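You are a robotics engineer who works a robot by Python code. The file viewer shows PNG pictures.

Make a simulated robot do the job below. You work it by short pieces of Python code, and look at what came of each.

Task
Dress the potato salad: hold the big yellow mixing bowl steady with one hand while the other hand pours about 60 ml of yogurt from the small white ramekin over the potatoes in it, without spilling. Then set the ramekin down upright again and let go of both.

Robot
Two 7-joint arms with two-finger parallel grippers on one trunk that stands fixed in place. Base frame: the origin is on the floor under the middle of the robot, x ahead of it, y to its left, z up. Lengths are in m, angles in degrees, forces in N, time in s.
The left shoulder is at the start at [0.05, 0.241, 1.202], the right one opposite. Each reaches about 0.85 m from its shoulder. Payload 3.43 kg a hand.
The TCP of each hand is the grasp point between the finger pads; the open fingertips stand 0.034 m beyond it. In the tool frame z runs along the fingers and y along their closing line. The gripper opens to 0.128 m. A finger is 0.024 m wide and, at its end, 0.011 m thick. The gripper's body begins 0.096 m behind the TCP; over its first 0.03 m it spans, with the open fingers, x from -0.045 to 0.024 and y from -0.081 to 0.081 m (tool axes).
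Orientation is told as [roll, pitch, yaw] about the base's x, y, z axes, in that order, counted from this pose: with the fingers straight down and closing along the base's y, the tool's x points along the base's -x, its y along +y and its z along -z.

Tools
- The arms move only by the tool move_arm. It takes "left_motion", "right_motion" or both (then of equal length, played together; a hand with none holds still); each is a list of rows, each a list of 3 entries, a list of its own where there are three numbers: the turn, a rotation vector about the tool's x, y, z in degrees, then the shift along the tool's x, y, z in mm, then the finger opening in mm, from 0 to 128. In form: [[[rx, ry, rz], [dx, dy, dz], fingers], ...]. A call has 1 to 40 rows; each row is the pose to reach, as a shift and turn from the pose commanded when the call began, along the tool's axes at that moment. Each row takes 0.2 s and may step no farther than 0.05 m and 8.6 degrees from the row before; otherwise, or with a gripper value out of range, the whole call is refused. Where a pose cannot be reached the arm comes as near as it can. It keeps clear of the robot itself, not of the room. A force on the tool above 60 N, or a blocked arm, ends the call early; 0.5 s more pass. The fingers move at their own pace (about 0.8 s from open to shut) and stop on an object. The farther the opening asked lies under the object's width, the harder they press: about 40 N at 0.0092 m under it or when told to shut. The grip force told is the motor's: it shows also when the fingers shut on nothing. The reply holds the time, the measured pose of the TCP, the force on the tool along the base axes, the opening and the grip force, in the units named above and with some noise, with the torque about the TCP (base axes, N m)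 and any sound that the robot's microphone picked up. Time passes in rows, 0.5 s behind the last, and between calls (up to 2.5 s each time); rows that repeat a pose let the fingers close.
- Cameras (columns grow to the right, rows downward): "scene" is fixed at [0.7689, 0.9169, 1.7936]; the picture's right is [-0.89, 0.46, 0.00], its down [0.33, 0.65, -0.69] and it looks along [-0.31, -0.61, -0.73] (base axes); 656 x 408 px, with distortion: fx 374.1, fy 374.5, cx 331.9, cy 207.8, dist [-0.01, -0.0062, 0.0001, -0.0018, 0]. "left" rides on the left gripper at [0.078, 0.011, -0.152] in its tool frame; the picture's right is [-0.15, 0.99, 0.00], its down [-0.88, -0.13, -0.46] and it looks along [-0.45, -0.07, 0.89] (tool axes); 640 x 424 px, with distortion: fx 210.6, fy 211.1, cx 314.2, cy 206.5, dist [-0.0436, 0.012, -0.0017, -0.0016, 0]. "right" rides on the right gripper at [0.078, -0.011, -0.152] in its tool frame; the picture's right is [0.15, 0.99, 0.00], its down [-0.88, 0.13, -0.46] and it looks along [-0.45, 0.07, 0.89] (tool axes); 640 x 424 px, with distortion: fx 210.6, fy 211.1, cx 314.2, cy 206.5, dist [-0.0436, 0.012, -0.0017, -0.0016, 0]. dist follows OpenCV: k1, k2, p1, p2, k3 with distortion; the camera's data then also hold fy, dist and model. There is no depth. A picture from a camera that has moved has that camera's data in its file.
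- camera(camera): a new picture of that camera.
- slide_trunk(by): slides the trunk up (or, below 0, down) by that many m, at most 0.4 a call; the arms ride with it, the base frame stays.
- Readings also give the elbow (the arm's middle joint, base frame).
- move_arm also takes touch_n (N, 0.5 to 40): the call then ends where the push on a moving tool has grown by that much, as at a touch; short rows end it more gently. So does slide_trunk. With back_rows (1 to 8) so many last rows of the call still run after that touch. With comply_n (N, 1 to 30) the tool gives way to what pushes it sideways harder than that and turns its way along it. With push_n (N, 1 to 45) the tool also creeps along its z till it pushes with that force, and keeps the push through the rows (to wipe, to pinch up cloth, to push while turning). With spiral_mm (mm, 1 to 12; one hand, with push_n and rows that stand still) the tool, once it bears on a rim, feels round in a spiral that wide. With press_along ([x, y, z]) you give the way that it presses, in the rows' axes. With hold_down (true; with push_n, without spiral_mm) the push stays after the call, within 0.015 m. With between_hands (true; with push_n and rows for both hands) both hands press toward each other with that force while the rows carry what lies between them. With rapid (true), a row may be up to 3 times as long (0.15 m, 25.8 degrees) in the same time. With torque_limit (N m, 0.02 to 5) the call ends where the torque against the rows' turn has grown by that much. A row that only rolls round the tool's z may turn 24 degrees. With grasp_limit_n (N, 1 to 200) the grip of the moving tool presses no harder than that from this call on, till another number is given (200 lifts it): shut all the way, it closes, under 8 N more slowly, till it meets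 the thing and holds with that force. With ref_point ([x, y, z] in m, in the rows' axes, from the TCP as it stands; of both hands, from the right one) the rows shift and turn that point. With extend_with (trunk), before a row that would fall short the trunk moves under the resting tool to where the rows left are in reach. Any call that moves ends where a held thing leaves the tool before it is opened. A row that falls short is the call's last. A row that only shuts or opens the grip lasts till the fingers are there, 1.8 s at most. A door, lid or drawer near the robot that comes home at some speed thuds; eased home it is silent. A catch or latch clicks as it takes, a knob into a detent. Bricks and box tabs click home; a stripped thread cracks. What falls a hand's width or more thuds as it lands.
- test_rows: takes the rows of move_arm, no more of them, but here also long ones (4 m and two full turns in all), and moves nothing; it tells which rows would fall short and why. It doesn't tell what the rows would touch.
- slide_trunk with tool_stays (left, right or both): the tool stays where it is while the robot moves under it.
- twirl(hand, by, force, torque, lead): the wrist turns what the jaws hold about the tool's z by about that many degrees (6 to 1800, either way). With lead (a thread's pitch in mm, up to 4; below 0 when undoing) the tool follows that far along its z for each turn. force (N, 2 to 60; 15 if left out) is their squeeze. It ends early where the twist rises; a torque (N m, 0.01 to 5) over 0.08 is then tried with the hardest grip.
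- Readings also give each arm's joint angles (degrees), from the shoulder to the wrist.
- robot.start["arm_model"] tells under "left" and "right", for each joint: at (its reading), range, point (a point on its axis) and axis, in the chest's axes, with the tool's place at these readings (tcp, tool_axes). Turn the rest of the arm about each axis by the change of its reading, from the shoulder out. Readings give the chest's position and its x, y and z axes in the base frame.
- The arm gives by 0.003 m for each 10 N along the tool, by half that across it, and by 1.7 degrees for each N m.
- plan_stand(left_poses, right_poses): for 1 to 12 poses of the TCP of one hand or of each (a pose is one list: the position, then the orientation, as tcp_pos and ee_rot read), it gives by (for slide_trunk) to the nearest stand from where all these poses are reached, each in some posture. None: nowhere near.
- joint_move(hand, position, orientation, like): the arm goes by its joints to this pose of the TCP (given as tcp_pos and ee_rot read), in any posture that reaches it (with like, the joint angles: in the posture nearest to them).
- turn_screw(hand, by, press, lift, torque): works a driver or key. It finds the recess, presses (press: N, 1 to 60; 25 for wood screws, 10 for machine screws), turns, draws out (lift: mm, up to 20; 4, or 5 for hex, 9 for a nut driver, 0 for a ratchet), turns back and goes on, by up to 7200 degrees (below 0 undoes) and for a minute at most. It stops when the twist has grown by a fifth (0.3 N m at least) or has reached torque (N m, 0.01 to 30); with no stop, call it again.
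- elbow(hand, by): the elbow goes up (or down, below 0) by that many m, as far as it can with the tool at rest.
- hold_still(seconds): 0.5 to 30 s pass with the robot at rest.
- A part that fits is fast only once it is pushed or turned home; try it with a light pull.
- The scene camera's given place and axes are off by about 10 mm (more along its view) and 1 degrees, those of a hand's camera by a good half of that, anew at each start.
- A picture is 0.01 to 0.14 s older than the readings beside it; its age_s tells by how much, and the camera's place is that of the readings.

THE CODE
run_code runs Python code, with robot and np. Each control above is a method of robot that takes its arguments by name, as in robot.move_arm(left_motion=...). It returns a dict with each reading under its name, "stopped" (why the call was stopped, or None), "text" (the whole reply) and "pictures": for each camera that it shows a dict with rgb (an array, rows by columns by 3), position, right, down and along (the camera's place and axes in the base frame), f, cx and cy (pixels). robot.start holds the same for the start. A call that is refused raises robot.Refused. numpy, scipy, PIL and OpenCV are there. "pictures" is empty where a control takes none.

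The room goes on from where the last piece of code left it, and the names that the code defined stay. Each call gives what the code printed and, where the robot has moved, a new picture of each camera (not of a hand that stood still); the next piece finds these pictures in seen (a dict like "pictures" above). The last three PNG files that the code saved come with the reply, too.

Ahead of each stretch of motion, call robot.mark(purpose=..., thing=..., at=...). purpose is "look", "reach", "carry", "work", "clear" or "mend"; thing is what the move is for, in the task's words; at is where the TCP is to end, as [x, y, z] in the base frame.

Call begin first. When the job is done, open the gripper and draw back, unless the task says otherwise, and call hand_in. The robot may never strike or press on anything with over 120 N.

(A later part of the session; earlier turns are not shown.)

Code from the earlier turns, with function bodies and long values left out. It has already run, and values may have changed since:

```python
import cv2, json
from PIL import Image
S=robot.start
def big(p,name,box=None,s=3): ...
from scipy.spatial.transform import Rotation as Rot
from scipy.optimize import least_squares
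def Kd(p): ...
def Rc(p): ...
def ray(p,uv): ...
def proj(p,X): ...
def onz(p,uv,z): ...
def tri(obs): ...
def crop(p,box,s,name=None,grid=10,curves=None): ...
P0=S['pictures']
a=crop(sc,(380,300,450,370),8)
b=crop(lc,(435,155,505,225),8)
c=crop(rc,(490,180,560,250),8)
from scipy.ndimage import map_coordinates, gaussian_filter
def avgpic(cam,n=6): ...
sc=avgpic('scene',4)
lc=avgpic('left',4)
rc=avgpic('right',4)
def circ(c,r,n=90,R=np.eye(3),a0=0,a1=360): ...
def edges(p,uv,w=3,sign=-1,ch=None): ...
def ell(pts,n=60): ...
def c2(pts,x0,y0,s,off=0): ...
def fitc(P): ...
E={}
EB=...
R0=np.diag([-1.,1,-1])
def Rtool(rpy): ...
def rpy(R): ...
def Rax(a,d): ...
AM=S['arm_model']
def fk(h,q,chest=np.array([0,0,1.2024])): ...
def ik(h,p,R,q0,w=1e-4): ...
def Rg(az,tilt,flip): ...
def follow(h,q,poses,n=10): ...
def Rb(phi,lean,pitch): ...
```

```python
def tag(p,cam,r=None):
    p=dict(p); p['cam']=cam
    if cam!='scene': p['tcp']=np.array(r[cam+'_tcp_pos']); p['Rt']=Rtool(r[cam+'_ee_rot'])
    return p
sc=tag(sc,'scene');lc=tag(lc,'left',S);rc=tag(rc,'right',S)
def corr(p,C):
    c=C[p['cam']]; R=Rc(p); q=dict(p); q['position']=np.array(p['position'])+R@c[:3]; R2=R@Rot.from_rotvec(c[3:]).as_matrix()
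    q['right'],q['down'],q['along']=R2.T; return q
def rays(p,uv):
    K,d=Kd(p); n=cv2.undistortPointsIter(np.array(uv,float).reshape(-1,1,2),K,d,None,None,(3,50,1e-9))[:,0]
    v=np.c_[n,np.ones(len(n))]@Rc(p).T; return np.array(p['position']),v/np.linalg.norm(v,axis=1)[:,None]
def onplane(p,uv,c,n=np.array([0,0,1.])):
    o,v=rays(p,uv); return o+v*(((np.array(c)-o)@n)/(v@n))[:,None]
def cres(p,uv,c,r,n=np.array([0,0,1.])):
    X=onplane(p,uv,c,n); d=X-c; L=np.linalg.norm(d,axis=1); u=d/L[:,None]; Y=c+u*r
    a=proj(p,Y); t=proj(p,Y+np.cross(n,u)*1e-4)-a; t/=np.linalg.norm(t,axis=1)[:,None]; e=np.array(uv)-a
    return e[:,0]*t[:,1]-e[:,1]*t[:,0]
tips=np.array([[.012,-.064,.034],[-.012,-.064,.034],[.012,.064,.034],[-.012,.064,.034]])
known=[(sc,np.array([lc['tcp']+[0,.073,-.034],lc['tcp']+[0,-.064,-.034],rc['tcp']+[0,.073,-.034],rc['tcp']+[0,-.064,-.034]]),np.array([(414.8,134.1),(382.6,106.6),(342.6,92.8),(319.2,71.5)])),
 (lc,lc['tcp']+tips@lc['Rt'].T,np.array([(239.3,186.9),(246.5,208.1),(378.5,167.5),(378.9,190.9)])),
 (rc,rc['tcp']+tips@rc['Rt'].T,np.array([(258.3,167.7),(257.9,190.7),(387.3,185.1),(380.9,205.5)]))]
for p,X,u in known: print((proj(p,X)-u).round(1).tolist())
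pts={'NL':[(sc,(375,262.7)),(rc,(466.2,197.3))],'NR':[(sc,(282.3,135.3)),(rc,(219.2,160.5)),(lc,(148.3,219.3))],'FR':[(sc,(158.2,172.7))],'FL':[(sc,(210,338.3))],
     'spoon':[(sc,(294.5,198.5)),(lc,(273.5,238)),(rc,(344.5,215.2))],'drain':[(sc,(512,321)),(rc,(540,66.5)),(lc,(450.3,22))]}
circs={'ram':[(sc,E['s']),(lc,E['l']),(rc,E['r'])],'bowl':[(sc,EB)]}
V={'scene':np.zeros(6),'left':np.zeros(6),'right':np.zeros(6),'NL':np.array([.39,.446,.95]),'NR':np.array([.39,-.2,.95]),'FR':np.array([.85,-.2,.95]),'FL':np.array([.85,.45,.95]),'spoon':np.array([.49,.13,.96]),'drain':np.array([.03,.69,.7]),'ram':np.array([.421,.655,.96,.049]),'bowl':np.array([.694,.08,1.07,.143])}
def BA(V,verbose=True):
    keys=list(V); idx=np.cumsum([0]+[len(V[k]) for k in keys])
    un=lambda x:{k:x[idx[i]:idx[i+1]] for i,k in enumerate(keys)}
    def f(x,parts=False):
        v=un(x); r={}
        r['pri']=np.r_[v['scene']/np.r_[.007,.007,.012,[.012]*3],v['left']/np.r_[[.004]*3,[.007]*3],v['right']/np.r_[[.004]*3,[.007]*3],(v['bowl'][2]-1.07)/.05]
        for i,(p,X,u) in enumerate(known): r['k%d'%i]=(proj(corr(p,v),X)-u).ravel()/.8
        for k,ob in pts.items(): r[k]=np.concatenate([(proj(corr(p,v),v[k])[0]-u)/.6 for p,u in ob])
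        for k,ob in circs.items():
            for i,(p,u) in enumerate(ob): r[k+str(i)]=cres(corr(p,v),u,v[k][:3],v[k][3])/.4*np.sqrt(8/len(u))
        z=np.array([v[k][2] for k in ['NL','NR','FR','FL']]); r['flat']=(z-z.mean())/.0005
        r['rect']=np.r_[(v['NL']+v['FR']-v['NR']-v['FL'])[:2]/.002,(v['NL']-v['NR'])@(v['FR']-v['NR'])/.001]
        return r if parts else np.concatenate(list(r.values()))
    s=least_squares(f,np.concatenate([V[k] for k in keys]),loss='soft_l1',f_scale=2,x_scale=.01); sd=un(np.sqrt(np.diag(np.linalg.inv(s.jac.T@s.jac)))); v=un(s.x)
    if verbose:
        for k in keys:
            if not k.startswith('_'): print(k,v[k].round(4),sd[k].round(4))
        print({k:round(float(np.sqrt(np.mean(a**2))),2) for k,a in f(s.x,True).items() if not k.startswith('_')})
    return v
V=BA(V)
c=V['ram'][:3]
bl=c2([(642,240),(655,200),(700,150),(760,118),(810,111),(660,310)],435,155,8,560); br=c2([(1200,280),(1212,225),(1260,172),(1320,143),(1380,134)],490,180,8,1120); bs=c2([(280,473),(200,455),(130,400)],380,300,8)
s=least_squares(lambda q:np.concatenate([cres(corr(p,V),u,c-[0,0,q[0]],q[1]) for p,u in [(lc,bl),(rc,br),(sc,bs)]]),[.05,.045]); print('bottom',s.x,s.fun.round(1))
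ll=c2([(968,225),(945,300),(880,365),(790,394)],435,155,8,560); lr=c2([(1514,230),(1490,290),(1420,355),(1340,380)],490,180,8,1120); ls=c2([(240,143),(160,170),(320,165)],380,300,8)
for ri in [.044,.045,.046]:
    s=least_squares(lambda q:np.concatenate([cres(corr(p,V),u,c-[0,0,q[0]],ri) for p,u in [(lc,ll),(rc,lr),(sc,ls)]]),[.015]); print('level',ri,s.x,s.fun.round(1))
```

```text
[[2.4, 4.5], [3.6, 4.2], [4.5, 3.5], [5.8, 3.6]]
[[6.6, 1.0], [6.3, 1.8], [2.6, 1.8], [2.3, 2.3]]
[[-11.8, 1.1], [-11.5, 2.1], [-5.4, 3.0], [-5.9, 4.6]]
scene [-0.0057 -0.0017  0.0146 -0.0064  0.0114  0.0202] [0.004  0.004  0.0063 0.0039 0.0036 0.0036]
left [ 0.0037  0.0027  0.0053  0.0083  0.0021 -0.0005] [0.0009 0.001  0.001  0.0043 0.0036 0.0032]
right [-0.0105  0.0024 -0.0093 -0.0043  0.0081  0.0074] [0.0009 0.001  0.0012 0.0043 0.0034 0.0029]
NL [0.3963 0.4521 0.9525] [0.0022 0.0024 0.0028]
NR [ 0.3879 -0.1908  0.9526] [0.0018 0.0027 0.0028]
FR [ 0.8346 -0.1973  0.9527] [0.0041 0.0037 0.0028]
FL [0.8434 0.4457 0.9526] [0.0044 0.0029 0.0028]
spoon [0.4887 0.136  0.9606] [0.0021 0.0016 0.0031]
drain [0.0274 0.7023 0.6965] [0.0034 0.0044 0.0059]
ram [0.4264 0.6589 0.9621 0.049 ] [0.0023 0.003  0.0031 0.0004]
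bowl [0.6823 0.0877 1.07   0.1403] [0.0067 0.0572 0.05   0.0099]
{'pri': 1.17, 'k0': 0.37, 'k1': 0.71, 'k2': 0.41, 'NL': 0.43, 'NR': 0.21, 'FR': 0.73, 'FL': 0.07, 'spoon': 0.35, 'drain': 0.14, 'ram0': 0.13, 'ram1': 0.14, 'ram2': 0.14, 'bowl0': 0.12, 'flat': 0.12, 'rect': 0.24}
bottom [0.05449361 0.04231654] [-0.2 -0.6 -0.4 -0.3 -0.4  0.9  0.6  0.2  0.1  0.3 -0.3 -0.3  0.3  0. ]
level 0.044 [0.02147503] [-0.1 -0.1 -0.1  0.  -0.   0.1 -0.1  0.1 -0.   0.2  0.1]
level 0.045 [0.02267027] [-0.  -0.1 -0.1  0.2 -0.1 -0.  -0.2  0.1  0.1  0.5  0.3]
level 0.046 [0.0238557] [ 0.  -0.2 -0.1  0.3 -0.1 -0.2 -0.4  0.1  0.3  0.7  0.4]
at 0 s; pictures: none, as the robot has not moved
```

```python
from scipy.interpolate import CubicSpline, PchipInterpolator
CMD={h:(np.array(S[h+'_tcp_pos']),Rtool(S[h+'_ee_rot'])) for h in ['left','right']}
def prof(n,a=.3):
    t=np.linspace(0,1,2001); v=np.minimum(1,np.minimum(t,1-t)/a); v=np.sin(v*np.pi/2)**1.3; s=np.cumsum(v); s/=s[-1]
    return np.interp(np.arange(1,n+1)/n,t,s)
def bez(P,s):
    P=[np.array(p,float) for p in P]
    while len(P)>1: P=[a*(1-s)+b*s for a,b in zip(P[:-1],P[1:])]
    return P[0]
def swtw(Ra,Rb_,s):
    ax=np.cross(Ra[:,2],Rb_[:,2]); n=np.linalg.norm(ax); rv=ax/n*np.arctan2(n,Ra[:,2]@Rb_[:,2]) if n>1e-9 else np.zeros(3)
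    tw=Rot.from_matrix((Rot.from_rotvec(rv).as_matrix()@Ra).T@Rb_).as_rotvec()
    return Rot.from_rotvec(rv*s).as_matrix()@Ra@Rot.from_rotvec(tw*s).as_matrix()
def rows(h,path):
    p0,Rr=CMD[h]
    return [[np.degrees(Rot.from_matrix(Rr.T@R).as_rotvec()).round(3).tolist(),(Rr.T@(np.array(p)-p0)*1000).round(2).tolist(),float(round(g,1))] for p,R,g in path]
def seg(h,via,R,g0,g1,n,a=.3):
    p0,Rr=CMD[h]; return [(bez([p0]+via,s),swtw(Rr,R,s),g0+(g1-g0)*s) for s in prof(n,a)]
def go(left=None,right=None,quiet=False,**kw):
    global last
    a={}
    if left: a['left_motion']=rows('left',left)
    if right: a['right_motion']=rows('right',right)
    last=robot.move_arm(**a,**kw)
    for h,pa in [('left',left),('right',right)]:
        if pa: CMD[h]=(np.array(pa[-1][0]),pa[-1][1]) if not last['stopped'] else (np.array(last[h+'_tcp_pos']),Rtool(last[h+'_ee_rot']))
    if not quiet: print(last['text'])
    return last
scC=corr(sc,V)
fau=onplane(scC,[(581,243),(590,234),(603,234),(620,247),(650,280),(640,336),(609,362)],np.array([.027,0,0]),np.array([1.,0,0])); print(fau.round(3))
AZ=-15; GL=Rg(AZ,50,1); dL=np.array([np.cos(np.radians(AZ)),np.sin(np.radians(AZ)),0]); gL=np.array([.4264,.659,.95])
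preL=gL-dL*.04+[0,0,.085]
phi=-105; GR=Rb(phi,15,35); gR=np.array([.682+.138*np.cos(np.radians(phi)),.088+.138*np.sin(np.radians(phi)),1.065]); preR=gR-GR[:,2]*.125
pl=seg('left',[[.37,.62,1.25],preL],GL,128,128,28,.22); pr=seg('right',[[.48,-.06,1.27],preR],GR,128,60,28,.3)
print(robot.test_rows(left_motion=rows('left',pl),right_motion=rows('right',pr))['text'])
q=np.array(AM['left']['at'])
for i,(p,R,g) in enumerate(pl):
    q,e=ik('left',p,R,q); J=fk('left',q)[2]
    dd=min(np.linalg.norm(fau-(J[3]*(1-t)+J[5]*t),axis=1).min() for t in np.linspace(0,1,11))
    if i%3==0: print(i,q.round(0),round(e,3),J[3].round(2),J[5].round(2),round(dd,3))
for ap in [-15,-30]:
    d=np.array([np.cos(np.radians(ap)),np.sin(np.radians(ap)),0]); ax=np.cross([0,0,1],d); t=np.array([.682,.088,1.1])-d*.06
    follow('left',q,[(gL,GL),(gL+[0.02,-.02,.15],GL),(t+[0,0,.04],Rg(ap,50,1)),(t,Rax(ax,40)@Rg(ap,50,1)),(t,Rax(ax,50)@Rg(ap,50,1))])
```

```text
[[0.027 0.719 1.11 ]
 [0.027 0.723 1.146]
 [0.027 0.742 1.167]
 [0.027 0.782 1.167]
 [0.027 0.858 1.147]
 [0.027 0.922 1.013]
 [0.027 0.927 0.879]]
every row is in reach
0 [   9.  132.   37.  111.  -31.  107. -137.] 0.0 [0.03 0.46 1.42] [0.25 0.28 1.52] 0.376
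3 [  13.  127.   30.  110.  -38.  108. -132.] 0.0 [0.02 0.48 1.39] [0.25 0.33 1.52] 0.344
6 [  22.  117.   19.  107.  -51.  108. -122.] 0.0 [0.01 0.51 1.35] [0.25 0.41 1.5 ] 0.291
9 [  34.  108.    5.  102.  -63.  108. -111.] 0.0 [0.01 0.53 1.3 ] [0.25 0.49 1.47] 0.241
12 [  50.  108.  -18.   96.  -67.   99. -102.] 0.0 [-0.01  0.54  1.27] [0.25 0.55 1.43] 0.227
15 [ 56. 111. -35.  91. -64.  85. -93.] 0.0 [-0.02  0.53  1.27] [0.24 0.61 1.39] 0.229
18 [ 59. 112. -49.  87. -58.  72. -83.] 0.0 [-0.03  0.53  1.27] [0.24 0.65 1.33] 0.209
21 [ 61. 112. -63.  82. -48.  61. -75.] 0.0 [-0.03  0.54  1.26] [0.23 0.69 1.27] 0.176
24 [ 63. 110. -75.  78. -36.  53. -70.] 0.0 [-0.03  0.54  1.25] [0.22 0.71 1.21] 0.145
27 [ 64. 109. -79.  77. -32.  51. -69.] 0.0 [-0.02  0.54  1.24] [0.21 0.72 1.19] 0.135
   [0.426 0.659 0.95 ] [ 65. 100. -91.  72. -23.  41. -80.] err 0.0 elbow [0.02 0.55 1.22]
   [0.446 0.639 1.1  ] [ 63. 103. -62.  78. -49.  56. -49.] err 0.0 elbow [0.01 0.55 1.24]
   [0.624 0.104 1.14 ] [  80.   32.  -61.  101. -131.   80.   46.] err 0.0 elbow [0.32 0.39 1.17]
   [0.624 0.104 1.1  ] [  92.   10.  -64.   53. -110.  103.   24.] err 0.0 elbow [0.36 0.28 1.22]
   [0.624 0.104 1.1  ] [  98.   -3.  -66.   24. -109.  107.   10.] err 0.0 elbow [0.35 0.21 1.25]
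   [0.426 0.659 0.95 ] [ 65. 100. -91.  72. -23.  41. -80.] err 0.0 elbow [0.02 0.55 1.22]
   [0.446 0.639 1.1  ] [ 63. 103. -62.  78. -49.  56. -49.] err 0.0 elbow [0.01 0.55 1.24]
   [0.63  0.118 1.14 ] [  80.   39.  -60.   97. -116.   69.   25.] err 0.0 elbow [0.3  0.42 1.17]
   [0.63  0.118 1.1  ] [  95.   13.  -69.   50. -102.  100.    6.] err 0.0 elbow [0.35 0.29 1.23]
   [0.63  0.118 1.1  ] [ 100.   -2.  -72.   20. -103.  105.   -8.] err 0.0 elbow [0.35 0.21 1.26]
at 0 s; pictures: scene
```

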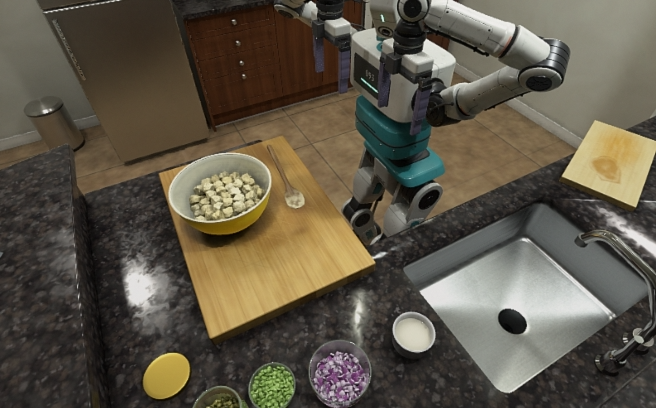

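```python
AZ=-12; GL=Rg(AZ,50,1); dL=np.array([np.cos(np.radians(AZ)),np.sin(np.radians(AZ)),0])
preL=gL-dL*.03+[0,0,.08]
pl=seg('left',[[.38,.62,1.25],preL],GL,128,128,28,.22); pr=seg('right',[[.48,-.06,1.27],preR],GR,128,60,28,.3)
robot.mark(purpose='reach',thing='small white ramekin (left hand) and big yellow mixing bowl (right hand)',at=preL.round(3).tolist())
r1=go(left=pl,right=pr)
```

```text
clock: 6.1
left_tcp_pos: [0.3983, 0.665, 1.0293]
left_ee_rot: [0.2, 50.0, 168.6]
left_wrist_force: [-0.4, 0.5, 0.8]
left_torque: [-0.01, 0.01, -0.02]
left_gripper_width: 0.128
left_finger_force: 0.0
left_joint angles: [57.7, 110.1, -76.3, 80.2, -29.3, 44.5, -67.3]
left_elbow: [-0.0224, 0.5378, 1.2561]
right_tcp_pos: [0.5715, -0.0514, 1.1633]
right_ee_rot: [18.1, -33.9, -25.0]
right_wrist_force: [-0.6, 0.4, -0.6]
right_torque: [-0.02, 0.01, 0.0]
right_gripper_width: 0.0609
right_finger_force: 0.0
right_joint angles: [120.6, 22.4, -101.6, 95.4, -97.3, 73.2, -85.0]
right_elbow: [0.3075, -0.3396, 1.3456]
left joints allow a turn about the tool's z of: [110.0, -290.0]
right joints allow a turn about the tool's z of: [260.0, -80.0]
trunk travel left (down, up): [-0.373, 0.028]
chest position: [-0.0007, 0.0003, 1.2026]
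chest axes: [[1.0, 0.0, -0.0001], [0.0, 1.0, -0.0001], [0.0001, 0.0001, 1.0]]
at 6 s; pictures: scene, right, left
```

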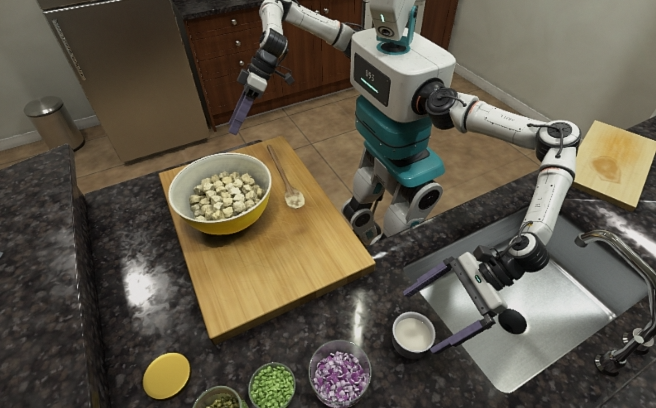

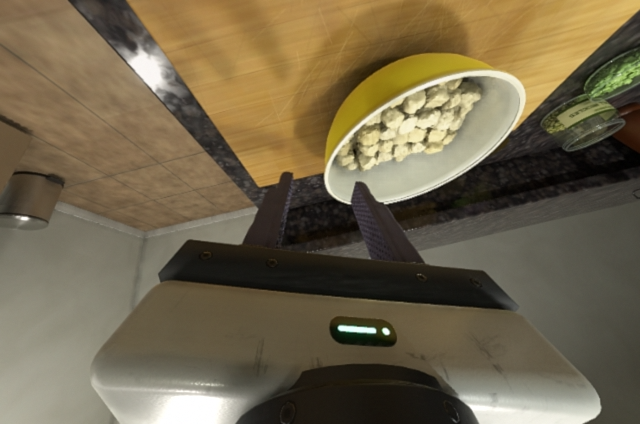

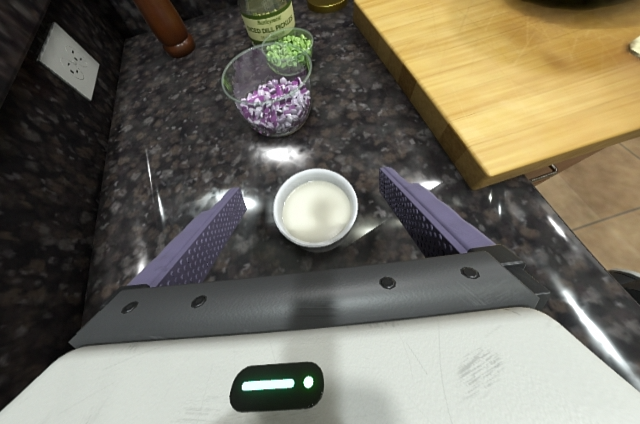

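```python
def shot(cam,n=4):
    rs=[robot.camera(camera=cam) for i in range(n)]; ps=[r['pictures'][cam] for r in rs]
    p=dict(ps[-1]); p['rgb']=np.mean([q['rgb'].astype(float) for q in ps],0).round().astype(np.uint8)
    for k in ['position','right','down','along']: p[k]=np.mean([q[k] for q in ps],0)
    return tag(p,cam,rs[-1] if 'left_tcp_pos' in rs[-1] else last)
l1,r1p,s1=shot('left'),shot('right'),shot('scene')
print(robot.camera(camera='left')['text'][:300])
eb=ell([(324,185),(345,134),(400,93),(470,69),(510,75),(526,100),(505,140),(450,182),(390,203),(340,202)],90)
eb,st=edges(r1p,eb,3,ch=[0,0,1]); ok=~((eb[:,0]>345)&(eb[:,0]<385)&(eb[:,1]>180)); eb=eb[ok]
er=edges(l1,ell([(273,208),(316,168),(358,207),(316,247),(286,180),(346,235)]),3)[0]
circs['bowl'].append((r1p,eb)); circs['ram'].append((l1,er))
pts['FR'].append((r1p,(259,187.5))); pts['NL'].append((l1,(488,176)))
V=BA(V)
crop(corr(r1p,V),(240,30,540,220),5,'a.png',curves=[circ(V['bowl'][:3],V['bowl'][3]),V['FR']])
crop(corr(l1,V),(260,155,375,260),9,'b.png',curves=[circ(V['ram'][:3],V['ram'][3])])
crop(corr(l1,V),(440,140,560,220),9,'c.png',curves=[V['NL']-np.outer(np.arange(0,.051,.01),[0,0,1])])
```

```text
taken
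scene [-0.0059 -0.0005  0.0146 -0.0058  0.0115  0.0183] [0.0032 0.0036 0.0014 0.0034 0.003  0.0019]
left [ 0.0036  0.0028  0.005   0.0084  0.0026 -0.0008] [0.0006 0.0008 0.0009 0.0024 0.0017 0.002 ]
right [-0.0104  0.0029 -0.0102 -0.0033  0.0077  0.0075] [0.0006 0.0007 0.0011 0.0022 0.0019 0.0016]
NL [0.3955 0.4525 0.9522] [0.0008 0.0009 0.0013]
NR [ 0.3884 -0.1908  0.9524] [0.0014 0.0016 0.0014]
FR [ 0.8363 -0.1957  0.9526] [0.002  0.0017 0.0014]
FL [0.8434 0.4473 0.9524] [0.0017 0.0017 0.0014]
spoon [0.4891 0.136  0.9599] [0.0015 0.0012 0.0022]
drain [0.0271 0.7021 0.6974] [0.0016 0.002  0.0034]
ram [0.4264 0.6593 0.9622 0.049 ] [0.0007 0.0004 0.0013 0.0002]
bowl [0.6838 0.0956 1.0752 0.1388] [0.0009 0.0006 0.0007 0.0004]
{'pri': 1.18, 'k0': 0.62, 'k1': 0.72, 'k2': 0.48, 'NL': 0.37, 'NR': 0.24, 'FR': 0.7, 'FL': 0.08, 'spoon': 0.4, 'drain': 0.14, 'ram0': 0.15, 'ram1': 0.13, 'ram2': 0.14, 'ram3': 0.14, 'bowl0': 0.14, 'bowl1': 0.23, 'flat': 0.22, 'rect': 0.1}
at 6 s; pictures: a.png, b.png, c.png
```

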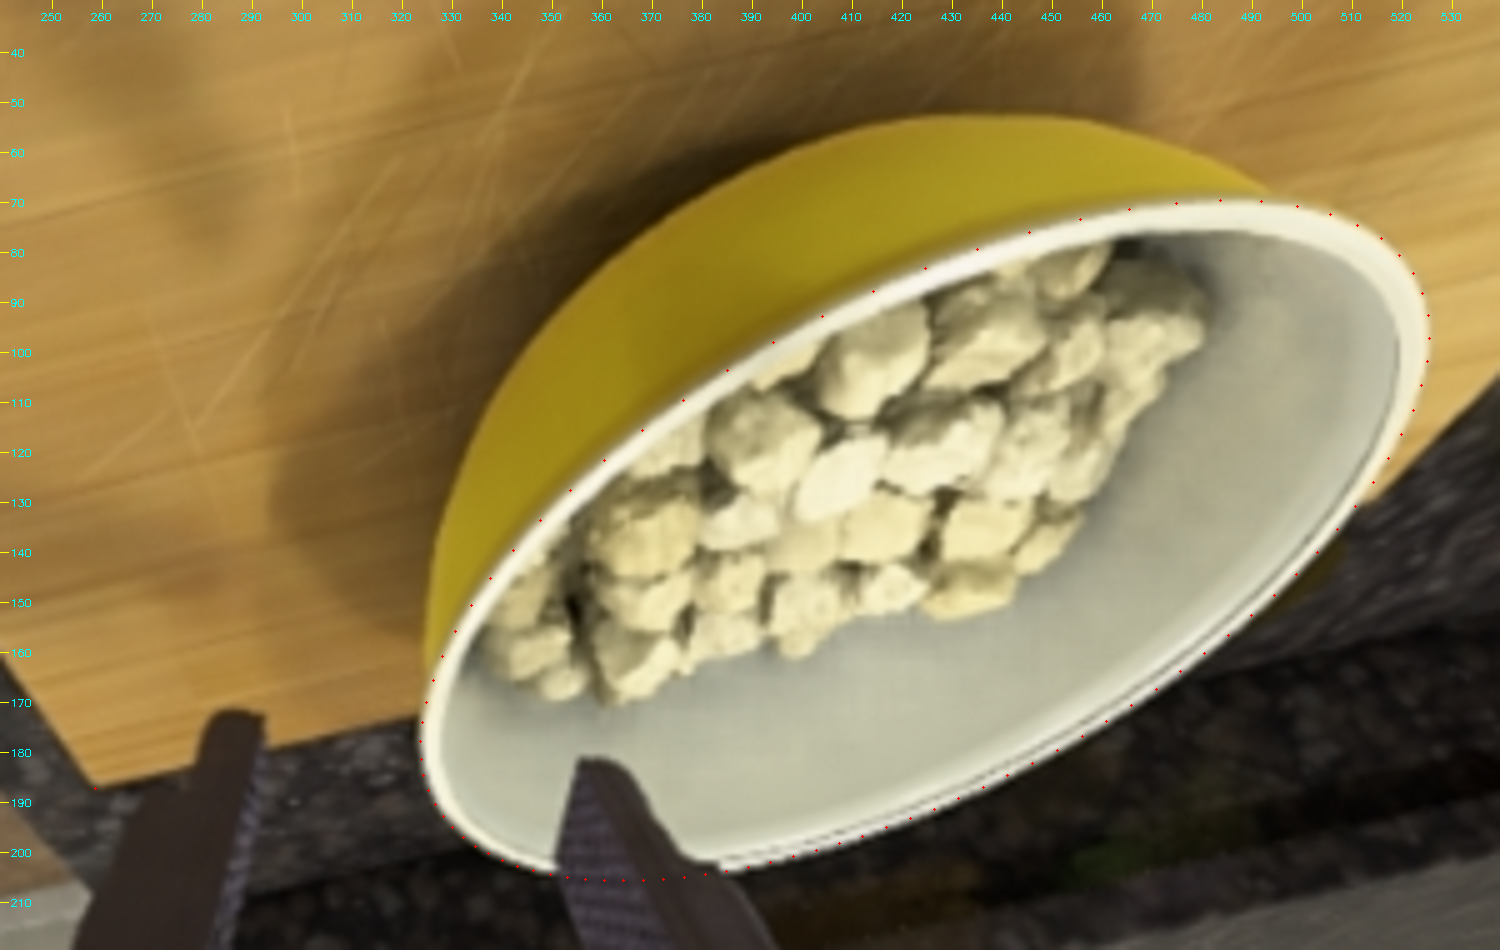

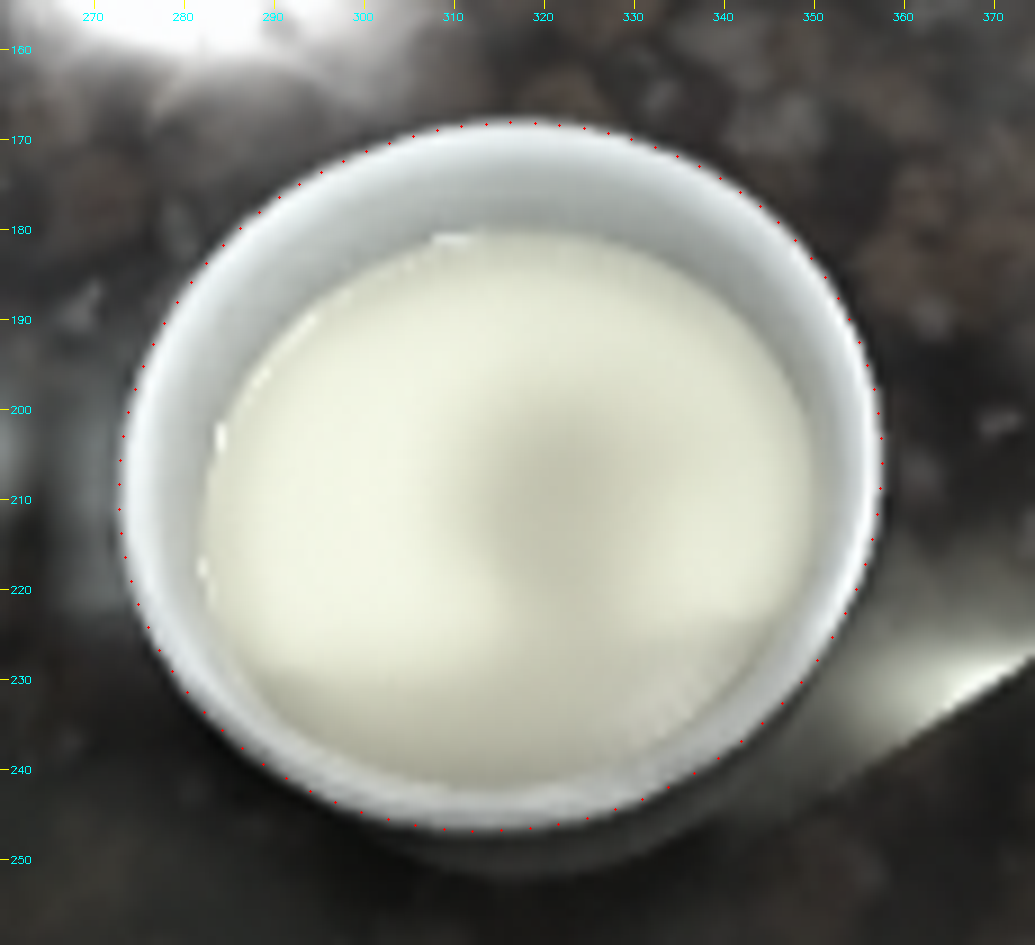

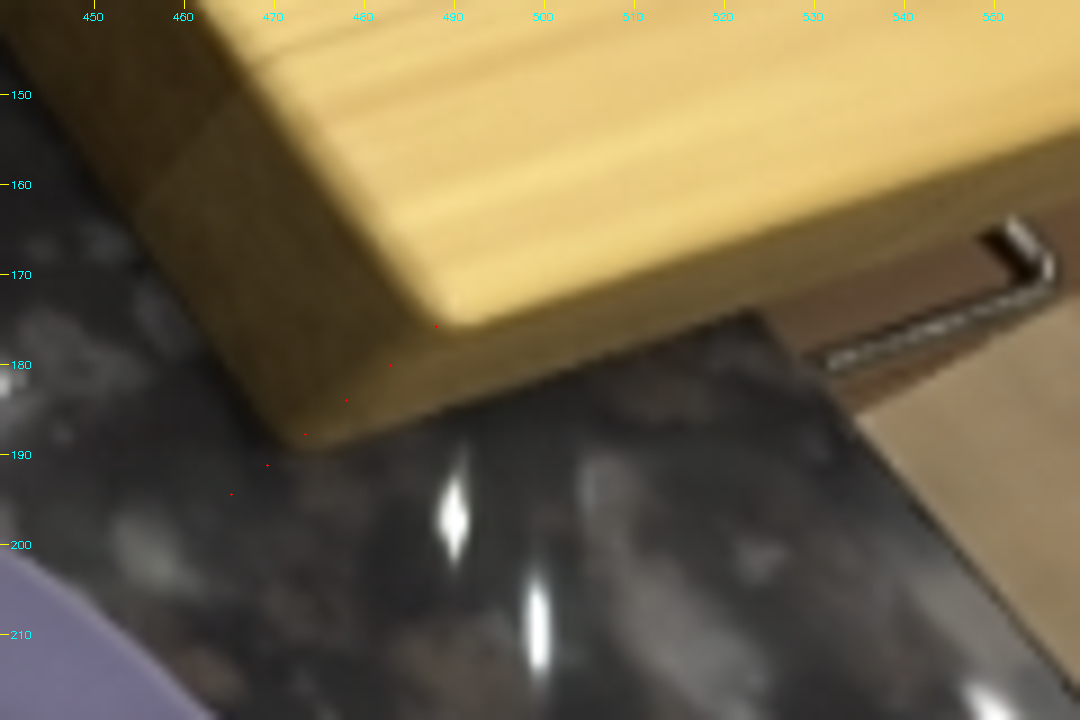

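```python
B=V['bowl'].copy(); RM=V['ram'].copy()
sil=c2([(425,640),(432,560),(455,465),(500,370),(570,290),(650,225),(740,172),(840,133),(930,115),(1020,115),(1100,124),(1190,155),(1250,182)],240,30,5)
sil2=c2([(230,645),(300,700),(400,733),(500,735),(600,705),(700,640),(770,560),(800,480)],155,130,7)
for z in np.arange(1.07,.95,-.01):
    print(round(z,3),[np.linalg.norm(onplane(corr(p,V),u,[0,0,z])[:,:2]-B[:2],axis=1).min().round(4) for p,u in [(r1p,sil),(sc,sil2)]])
for a,b in [((560,428),(840,480)),((585,372),(735,520)),((588,470),(945,440)),((505,350),(640,530)),((440,528),(895,590)),((580,370),(840,480)),((560,428),(945,440))]:
    print(tri([(corr(sc,V),c2([a],155,130,7)[0]),(corr(r1p,V),c2([b],240,30,5)[0])]))
c=RM[:3]
ll1=c2([(205,520),(220,435),(265,365),(340,290),(450,238),(540,232),(640,250),(730,305),(790,385),(812,470),(800,570)],260,155,9)
s=least_squares(lambda q:np.concatenate([cres(corr(p,V),u,c-[0,0,q[0]],q[1]) for p,u in [(lc,ll),(rc,lr),(sc,ls),(l1,ll1)]]),[.015,.042]); print('level',s.x,s.fun.round(1))
s=least_squares(lambda q:np.concatenate([cres(corr(p,V),u,c-[0,0,q[0]],q[1]) for p,u in [(lc,bl),(rc,br),(sc,bs),(l1,c2([(520,878),(420,860),(620,860)],260,155,9))]]),[.05,.045]); print('bottom',s.x,s.fun.round(1))
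print('onion rim',tri([(corr(sc,V),(340,373.5)),(corr(l1,V),(267.5,73))]))
```

```text
1.07 [np.float64(0.1395), np.float64(0.1444)]
1.06 [np.float64(0.1351), np.float64(0.1387)]
1.05 [np.float64(0.1321), np.float64(0.1336)]
1.04 [np.float64(0.13), np.float64(0.129)]
1.03 [np.float64(0.1274), np.float64(0.1251)]
1.02 [np.float64(0.1245), np.float64(0.1219)]
1.01 [np.float64(0.12), np.float64(0.1195)]
1.0 [np.float64(0.1154), np.float64(0.1158)]
0.99 [np.float64(0.1088), np.float64(0.1084)]
0.98 [np.float64(0.101), np.float64(0.1007)]
0.97 [np.float64(0.0929), np.float64(0.092)]
0.96 [np.float64(0.0848), np.float64(0.0833)]
0.95 [np.float64(0.0766), np.float64(0.0746)]
(array([0.65062968, 0.09423229, 1.03256103]), [array([0.2, 0.1]), array([-0.3,  0.5])])
(array([0.63761216, 0.0630413 , 1.03874836]), [array([-2.9, -1.5]), array([ 3.2, -6.4])])
(array([0.64707946, 0.12392268, 1.0318148 ]), [array([0.9, 0.3]), array([-1. ,  1.7])])
(array([0.65547483, 0.03514675, 1.03007431]), [array([0.3, 0.2]), array([-0.3,  0.6])])
(array([0.71006217, 0.12871615, 1.03437568]), [array([0.5, 0.3]), array([-0.5,  0.9])])
(array([0.63422072, 0.08314068, 1.04791909]), [array([0.6, 0.3]), array([-0.7,  1.3])])
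(array([0.64534885, 0.11404694, 1.04216781]), [array([3.6, 1.3]), array([-4.2,  7.4])])
level [0.01792617 0.04183351] [-0.   0.3  0.3 -0.1  0.3  0.9  0.5  0.2 -0.2 -0.2  0.  -0.2 -0.4  0.3
  0.  -0.4 -0.2 -0.5 -0.5 -0.3  0.3  1.1]
bottom [0.05209709 0.04407094] [-0.1 -0.6 -0.4 -0.2  0.   1.4  0.6 -0.1 -0.2  0.2 -0.   0.1  0.7  0.5
 -0.4 -0.5 -0.1]
onion rim (array([0.62720976, 0.66668269, 0.99341728]), [array([-1.1, -1.6]), array([-2.1,  1.6])])
at 6 s; pictures: none, as the robot has not moved
```

```python
uR=np.array([np.cos(np.radians(phi)),np.sin(np.radians(phi)),0])
gR=np.array([B[0],B[1],1.060])+uR*.130-GR[:,2]*.013
gL=np.array([RM[0],RM[1],.953])+dL*.002
pl=seg('left',[gL+[0,0,.03]-dL*.008,gL],GL,128,128,10,.4); pr=seg('right',[gR-GR[:,2]*.06,gR],GR,60,40,10,.4)
robot.mark(purpose='reach',thing='small white ramekin (left hand) and rim of the big yellow mixing bowl (right hand)',at=gL.round(3).tolist())
r2=go(left=pl,right=pr)
print(gL,gR)
l2,r2p=shot('left'),shot('right')
crop(corr(r2p,V),(220,40,640,280),3,'a.png',grid=20,curves=[circ(B[:3],B[3]),gR])
crop(corr(l2,V),(220,150,420,300),6,'b.png',curves=[circ(RM[:3],RM[3]),l2['tcp']+tips@l2['Rt'].T])
```

```text
clock: 8.6
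left_tcp_pos: [0.4272, 0.6597, 0.9523]
left_ee_rot: [0.1, 50.0, 168.5]
left_wrist_force: [0.3, 0.5, -0.5]
left_torque: [0.0, -0.01, -0.02]
left_gripper_width: 0.128
left_finger_force: 0.0
left_joint angles: [59.0, 101.1, -86.1, 75.6, -22.3, 36.9, -76.4]
left_elbow: [0.0179, 0.5468, 1.2227]
right_tcp_pos: [0.6434, -0.0319, 1.0716]
right_ee_rot: [18.2, -33.5, -25.3]
right_wrist_force: [1.0, 0.0, -0.1]
right_torque: [0.0, 0.01, -0.01]
right_gripper_width: 0.0397
right_finger_force: 0.1
right_joint angles: [109.1, 14.0, -107.5, 79.8, -103.9, 62.6, -87.8]
right_elbow: [0.34, -0.2988, 1.2953]
left joints allow a turn about the tool's z of: [100.0, -290.0]
right joints allow a turn about the tool's z of: [290.0, -80.0]
trunk travel left (down, up): [-0.373, 0.028]
chest position: [-0.0008, 0.0003, 1.2019]
chest axes: [[1.0, 0.0, 0.0], [0.0, 1.0, 0.0], [0.0, 0.0, 1.0]]
[0.42836619 0.65891588 0.953     ] [ 0.64223562 -0.03072291  1.07028612]
at 9 s; pictures: scene, right, left, a.png, b.png
```

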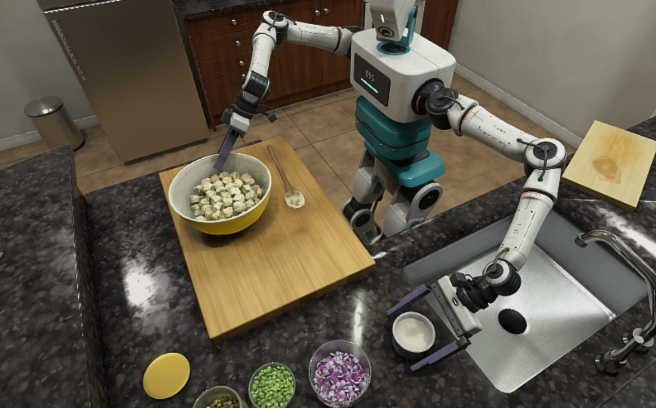

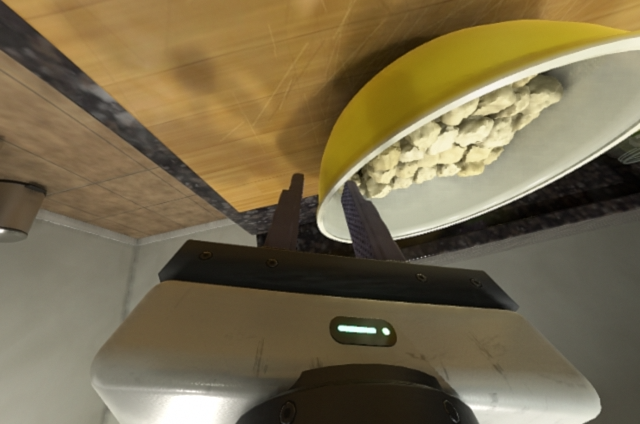

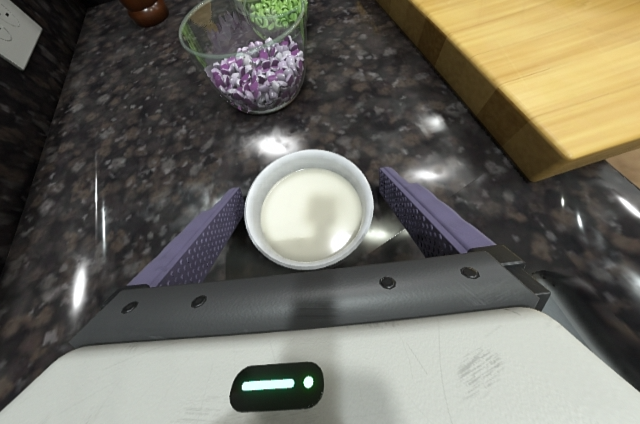

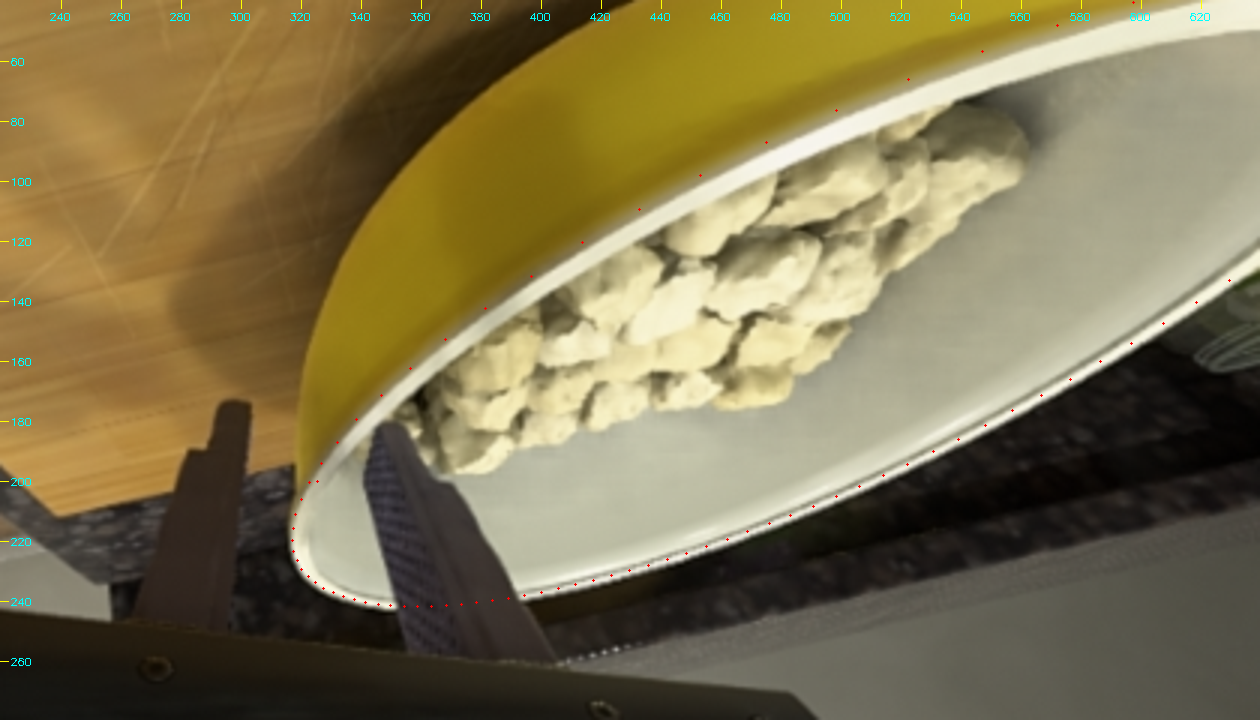

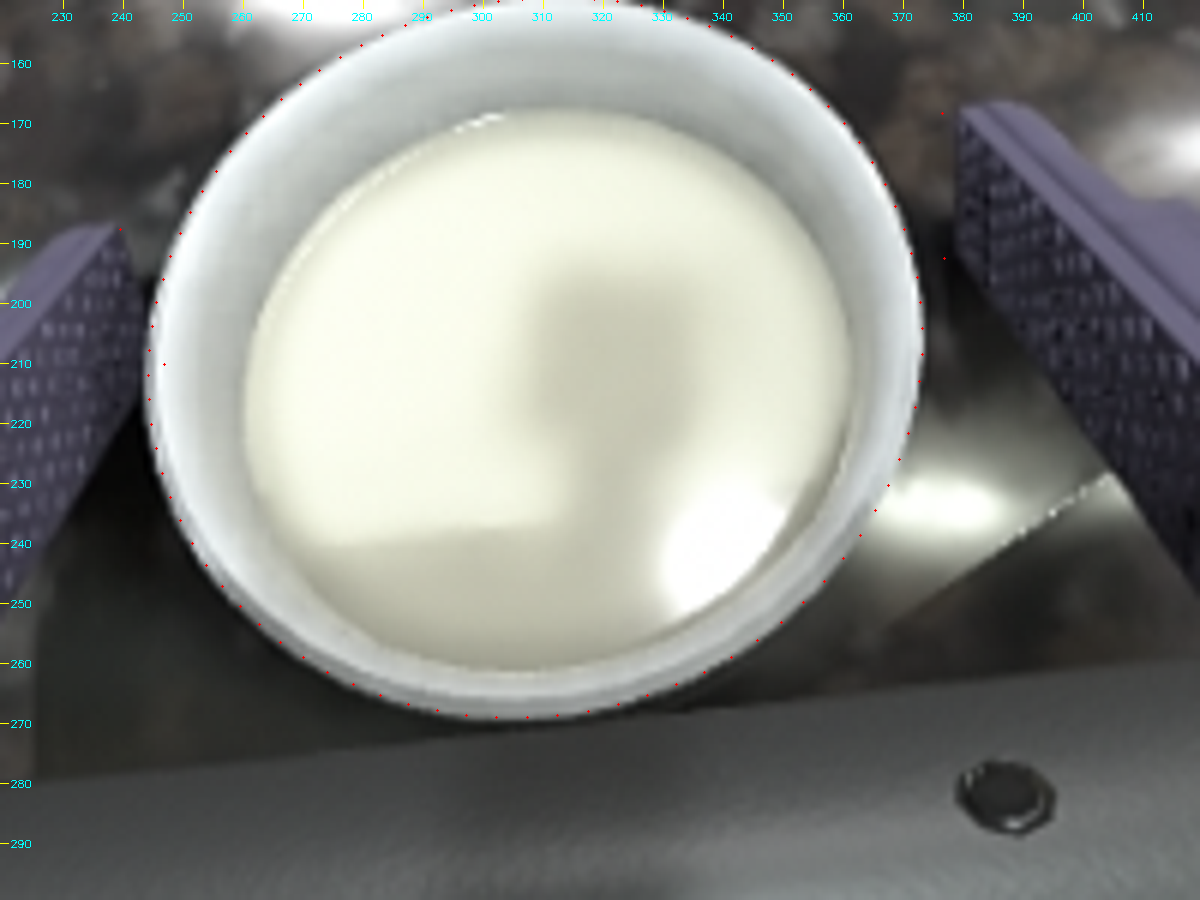

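```python
robot.mark(purpose='reach',thing='grip the big yellow mixing bowl (right hand) and the small white ramekin (left hand)',at=gL.round(3).tolist())
r3=go(left=[(*CMD['left'],g) for g in [116,106,99,92,84,80]],right=[(*CMD['right'],g) for g in [30,21,13,0,0,0]],grasp_limit_n=30)
```

```text
clock: 10.8
left_tcp_pos: [0.4272, 0.6599, 0.9523]
left_ee_rot: [0.2, 50.0, 168.6]
left_wrist_force: [-0.9, 0.2, 0.4]
left_mean force: [0.0, -0.1, 0.34]
left_torque: [0.02, 0.01, -0.03]
left_gripper_width: 0.0941
left_finger_force: 27.2
left_joint angles: [59.0, 101.1, -86.1, 75.6, -22.3, 37.0, -76.4]
left_elbow: [0.0179, 0.5468, 1.2227]
right_tcp_pos: [0.6436, -0.0315, 1.0716]
right_ee_rot: [17.7, -33.6, -25.5]
right_wrist_force: [1.7, 1.3, 1.2]
right_mean force: [0.77, 0.76, 0.36]
right_torque: [-0.24, 0.16, -0.29]
right_gripper_width: 0.0083
right_finger_force: 29.3
right_joint angles: [109.2, 13.4, -107.6, 79.2, -103.7, 63.3, -87.7]
right_elbow: [0.3377, -0.2964, 1.2965]
left joints allow a turn about the tool's z of: [100.0, -290.0]
right joints allow a turn about the tool's z of: [290.0, -80.0]
trunk travel left (down, up): [-0.373, 0.028]
chest position: [-0.0008, 0.0004, 1.2019]
chest axes: [[1.0, 0.0, 0.0], [0.0, 1.0, -0.0002], [0.0, 0.0002, 1.0]]
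at 11 s; pictures: scene, right, left
```

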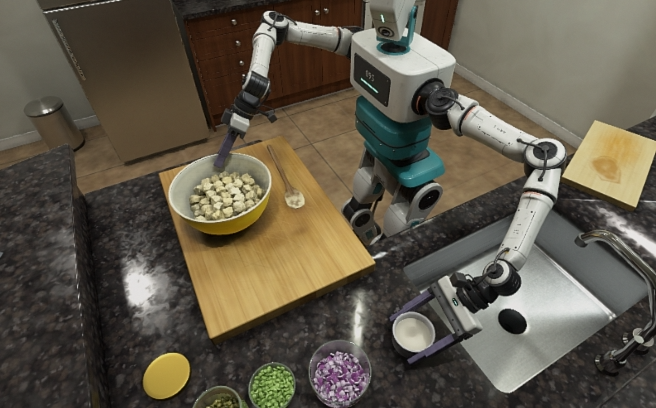

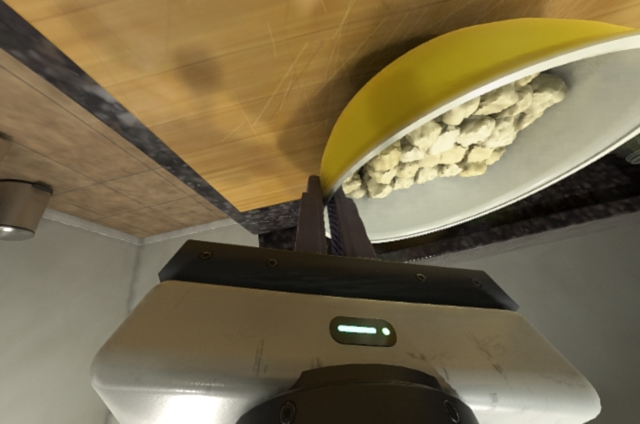

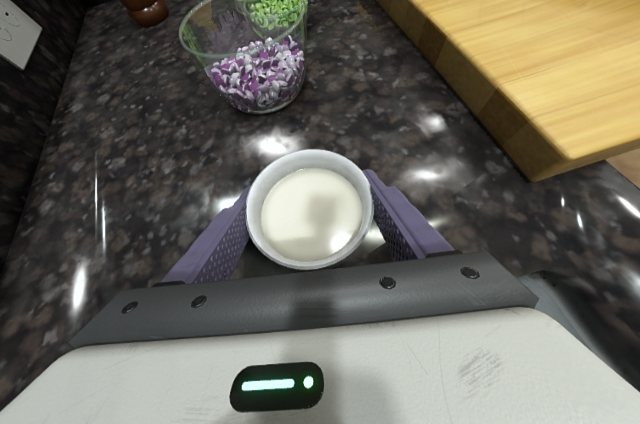

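```python
l3=shot('left',6); s3=shot('scene',4); r3p=shot('right',4)
e2=edges(l2,proj(corr(l2,V),circ(RM[:3],RM[3])),3)[0]
circs['ram'].append((l2,e2)); pts['NL'].append((l2,(567,160)))
V=BA(V); RM=V['ram'].copy()
YB=[.5,.5,-1]
def liq_edges(p,uv,w=3):
    return edges(p,uv,w,ch=YB)
q2=corr(l2,V)
el2,st=liq_edges(l2,proj(q2,circ(RM[:3]-[0,0,.017],.042)),4)
el1,st1=liq_edges(l1,proj(corr(l1,V),circ(RM[:3]-[0,0,.017],.042)),3)
for p,u in [(l2,el2[el2[:,1]<240]),(l1,el1[el1[:,1]<222])]:
    s=least_squares(lambda q:cres(corr(p,V),u,RM[:3]-[0,0,q[0]],q[1]),[.015,.042],loss='soft_l1',f_scale=.3); print('level',s.x,s.fun.std())
crop(q2,(235,140,385,280),8,'a.png',curves=[circ(RM[:3],.0445),circ(RM[:3]-[0,0,s.x[0]],s.x[1])])
# volume model
RI,RB_,HI=.0440,.0385,.046
gx,gy=np.meshgrid(np.arange(-.046,.046,.0004),np.arange(-.046,.046,.0004)); gr=np.hypot(gx,gy)
def vol(th,dc,RI=RI,RB_=RB_,HI=HI):
    fl=np.clip(-HI*(RI-gr)/(RI-RB_),-HI,0); top=np.minimum(-dc+gx*np.tan(np.radians(th)),0)
    return np.clip(top-fl,0,None).sum()*.0004**2*1e6
V0=vol(0,.017); print('V0',V0)
for th in range(18,44,2): print(th,round(V0-vol(th,RI*np.tan(np.radians(th))),1),end='; ')
from scipy.spatial import cKDTree
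def box(x,y,z,d=.008): return np.array(np.meshgrid(*[np.linspace(a,b,max(2,int((b-a)/d)+1)) for a,b in (x,y,z)])).reshape(3,-1).T
def hand(w): return np.vstack([box((-.026,.026),(-.083,.083),(-.15,-.096)),box((-.047,0),(-.03,.03),(-.15,-.096)),box((-.045,.045),(-.045,.045),(-.28,-.15)),box((.05,.11),(-.035,.035),(-.19,-.14)),box((-.014,.014),(w/2,w/2+.02),(-.096,.034)),box((-.014,.014),(-w/2-.02,-w/2),(-.096,.034))])
TR=cKDTree(np.array(r3['right_tcp_pos'])+hand(.008)@Rtool(r3['right_ee_rot']).T); HL=hand(.095)
rim_t=GL.T@(RM[:3]-np.array(r3['left_tcp_pos'])); lip_t=rim_t+GL.T@dL*.047; print(rim_t,lip_t)
def pour_pose(lip,ap,th):
    d=np.array([np.cos(np.radians(ap)),np.sin(np.radians(ap)),0]); R=Rax(np.cross([0,0,1],d),th)@Rg(ap,50,1); return np.array(lip)-R@lip_t,R
for lip in [(.675,.11,1.1),(.675,.12,1.1),(.685,.12,1.1)]:
  for ap in [-25,-35,-45]:
    q=np.array([80,39,-60,97,-116,69,25.]); o=[]
    for th in [0,20,35,45]:
        p,R=pour_pose(lip,ap,th); q,e=ik('left',p,R,q); o.append((round(float(TR.query(p+HL@R.T)[0].min()),3),round(float(e),3),int(q[3])))
    print(lip,ap,o)
```

```text
scene [-0.0055 -0.0003  0.0146 -0.0057  0.0111  0.0181] [0.003  0.0036 0.0014 0.0034 0.0029 0.0019]
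left [ 0.0038  0.0027  0.0049  0.0079  0.0024 -0.0009] [0.0006 0.0006 0.0009 0.002  0.0014 0.0019]
right [-0.0104  0.0028 -0.0102 -0.0034  0.0077  0.0075] [0.0006 0.0007 0.0011 0.0021 0.0017 0.0015]
NL [0.3952 0.4525 0.9519] [0.0007 0.0009 0.0011]
NR [ 0.3885 -0.1911  0.9521] [0.0014 0.0015 0.0013]
FR [ 0.8366 -0.1958  0.9522] [0.0019 0.0015 0.0012]
FL [0.8434 0.4474 0.9521] [0.0016 0.0017 0.0013]
spoon [0.4892 0.1361 0.96  ] [0.0015 0.0012 0.0022]
drain [0.0272 0.7019 0.6976] [0.0015 0.002  0.0032]
ram [0.4264 0.6594 0.9623 0.049 ] [0.0007 0.0004 0.0011 0.0002]
bowl [0.6838 0.0956 1.0752 0.1388] [0.0009 0.0006 0.0007 0.0004]
{'pri': 1.17, 'k0': 0.65, 'k1': 0.74, 'k2': 0.48, 'NL': 0.39, 'NR': 0.23, 'FR': 0.75, 'FL': 0.11, 'spoon': 0.41, 'drain': 0.17, 'ram0': 0.15, 'ram1': 0.14, 'ram2': 0.14, 'ram3': 0.17, 'ram4': 0.37, 'bowl0': 0.14, 'bowl1': 0.23, 'flat': 0.25, 'rect': 0.12}
level [0.01927915 0.04304787] 0.6553695463977075
level [0.01986206 0.04326244] 0.46720936786246764
V0 147.57110329674975
18 -16.6; 20 -7.3; 22 2.0; 24 11.5; 26 21.2; 28 31.0; 30 41.0; 32 50.7; 34 59.8; 36 68.1; 38 75.7; 40 82.7; 42 89.1; [ 0.00724992  0.00069344 -0.00696655] [0.03746094 0.00069344 0.02903754]
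(0.675, 0.11, 1.1) -25 [(0.037, 0.0, 100), (0.023, 0.0, 80), (0.023, 0.0, 56), (0.023, 0.0, 28)]
(0.675, 0.11, 1.1) -35 [(0.052, 0.0, 95), (0.037, 0.0, 76), (0.032, 0.0, 53), (0.028, 0.0, 24)]
(0.675, 0.11, 1.1) -45 [(0.064, 0.0, 87), (0.05, 0.0, 70), (0.041, 0.0, 48), (0.037, 0.0, 14)]
(0.675, 0.12, 1.1) -25 [(0.046, 0.0, 100), (0.033, 0.0, 80), (0.032, 0.0, 57), (0.031, 0.0, 29)]
(0.675, 0.12, 1.1) -35 [(0.06, 0.0, 95), (0.046, 0.0, 76), (0.041, 0.0, 53), (0.037, 0.0, 25)]
(0.675, 0.12, 1.1) -45 [(0.072, 0.0, 87), (0.059, 0.0, 70), (0.051, 0.0, 48), (0.046, 0.0, 17)]
(0.685, 0.12, 1.1) -25 [(0.042, 0.0, 97), (0.035, 0.0, 77), (0.035, 0.0, 52), (0.035, 0.0, 17)]
(0.685, 0.12, 1.1) -35 [(0.061, 0.0, 92), (0.049, 0.0, 73), (0.045, 0.0, 49), (0.04, 0.011, 7)]
(0.685, 0.12, 1.1) -45 [(0.073, 0.0, 84), (0.061, 0.0, 67), (0.055, 0.0, 43), (0.049, 0.047, 7)]
at 11 s; pictures: a.png
```

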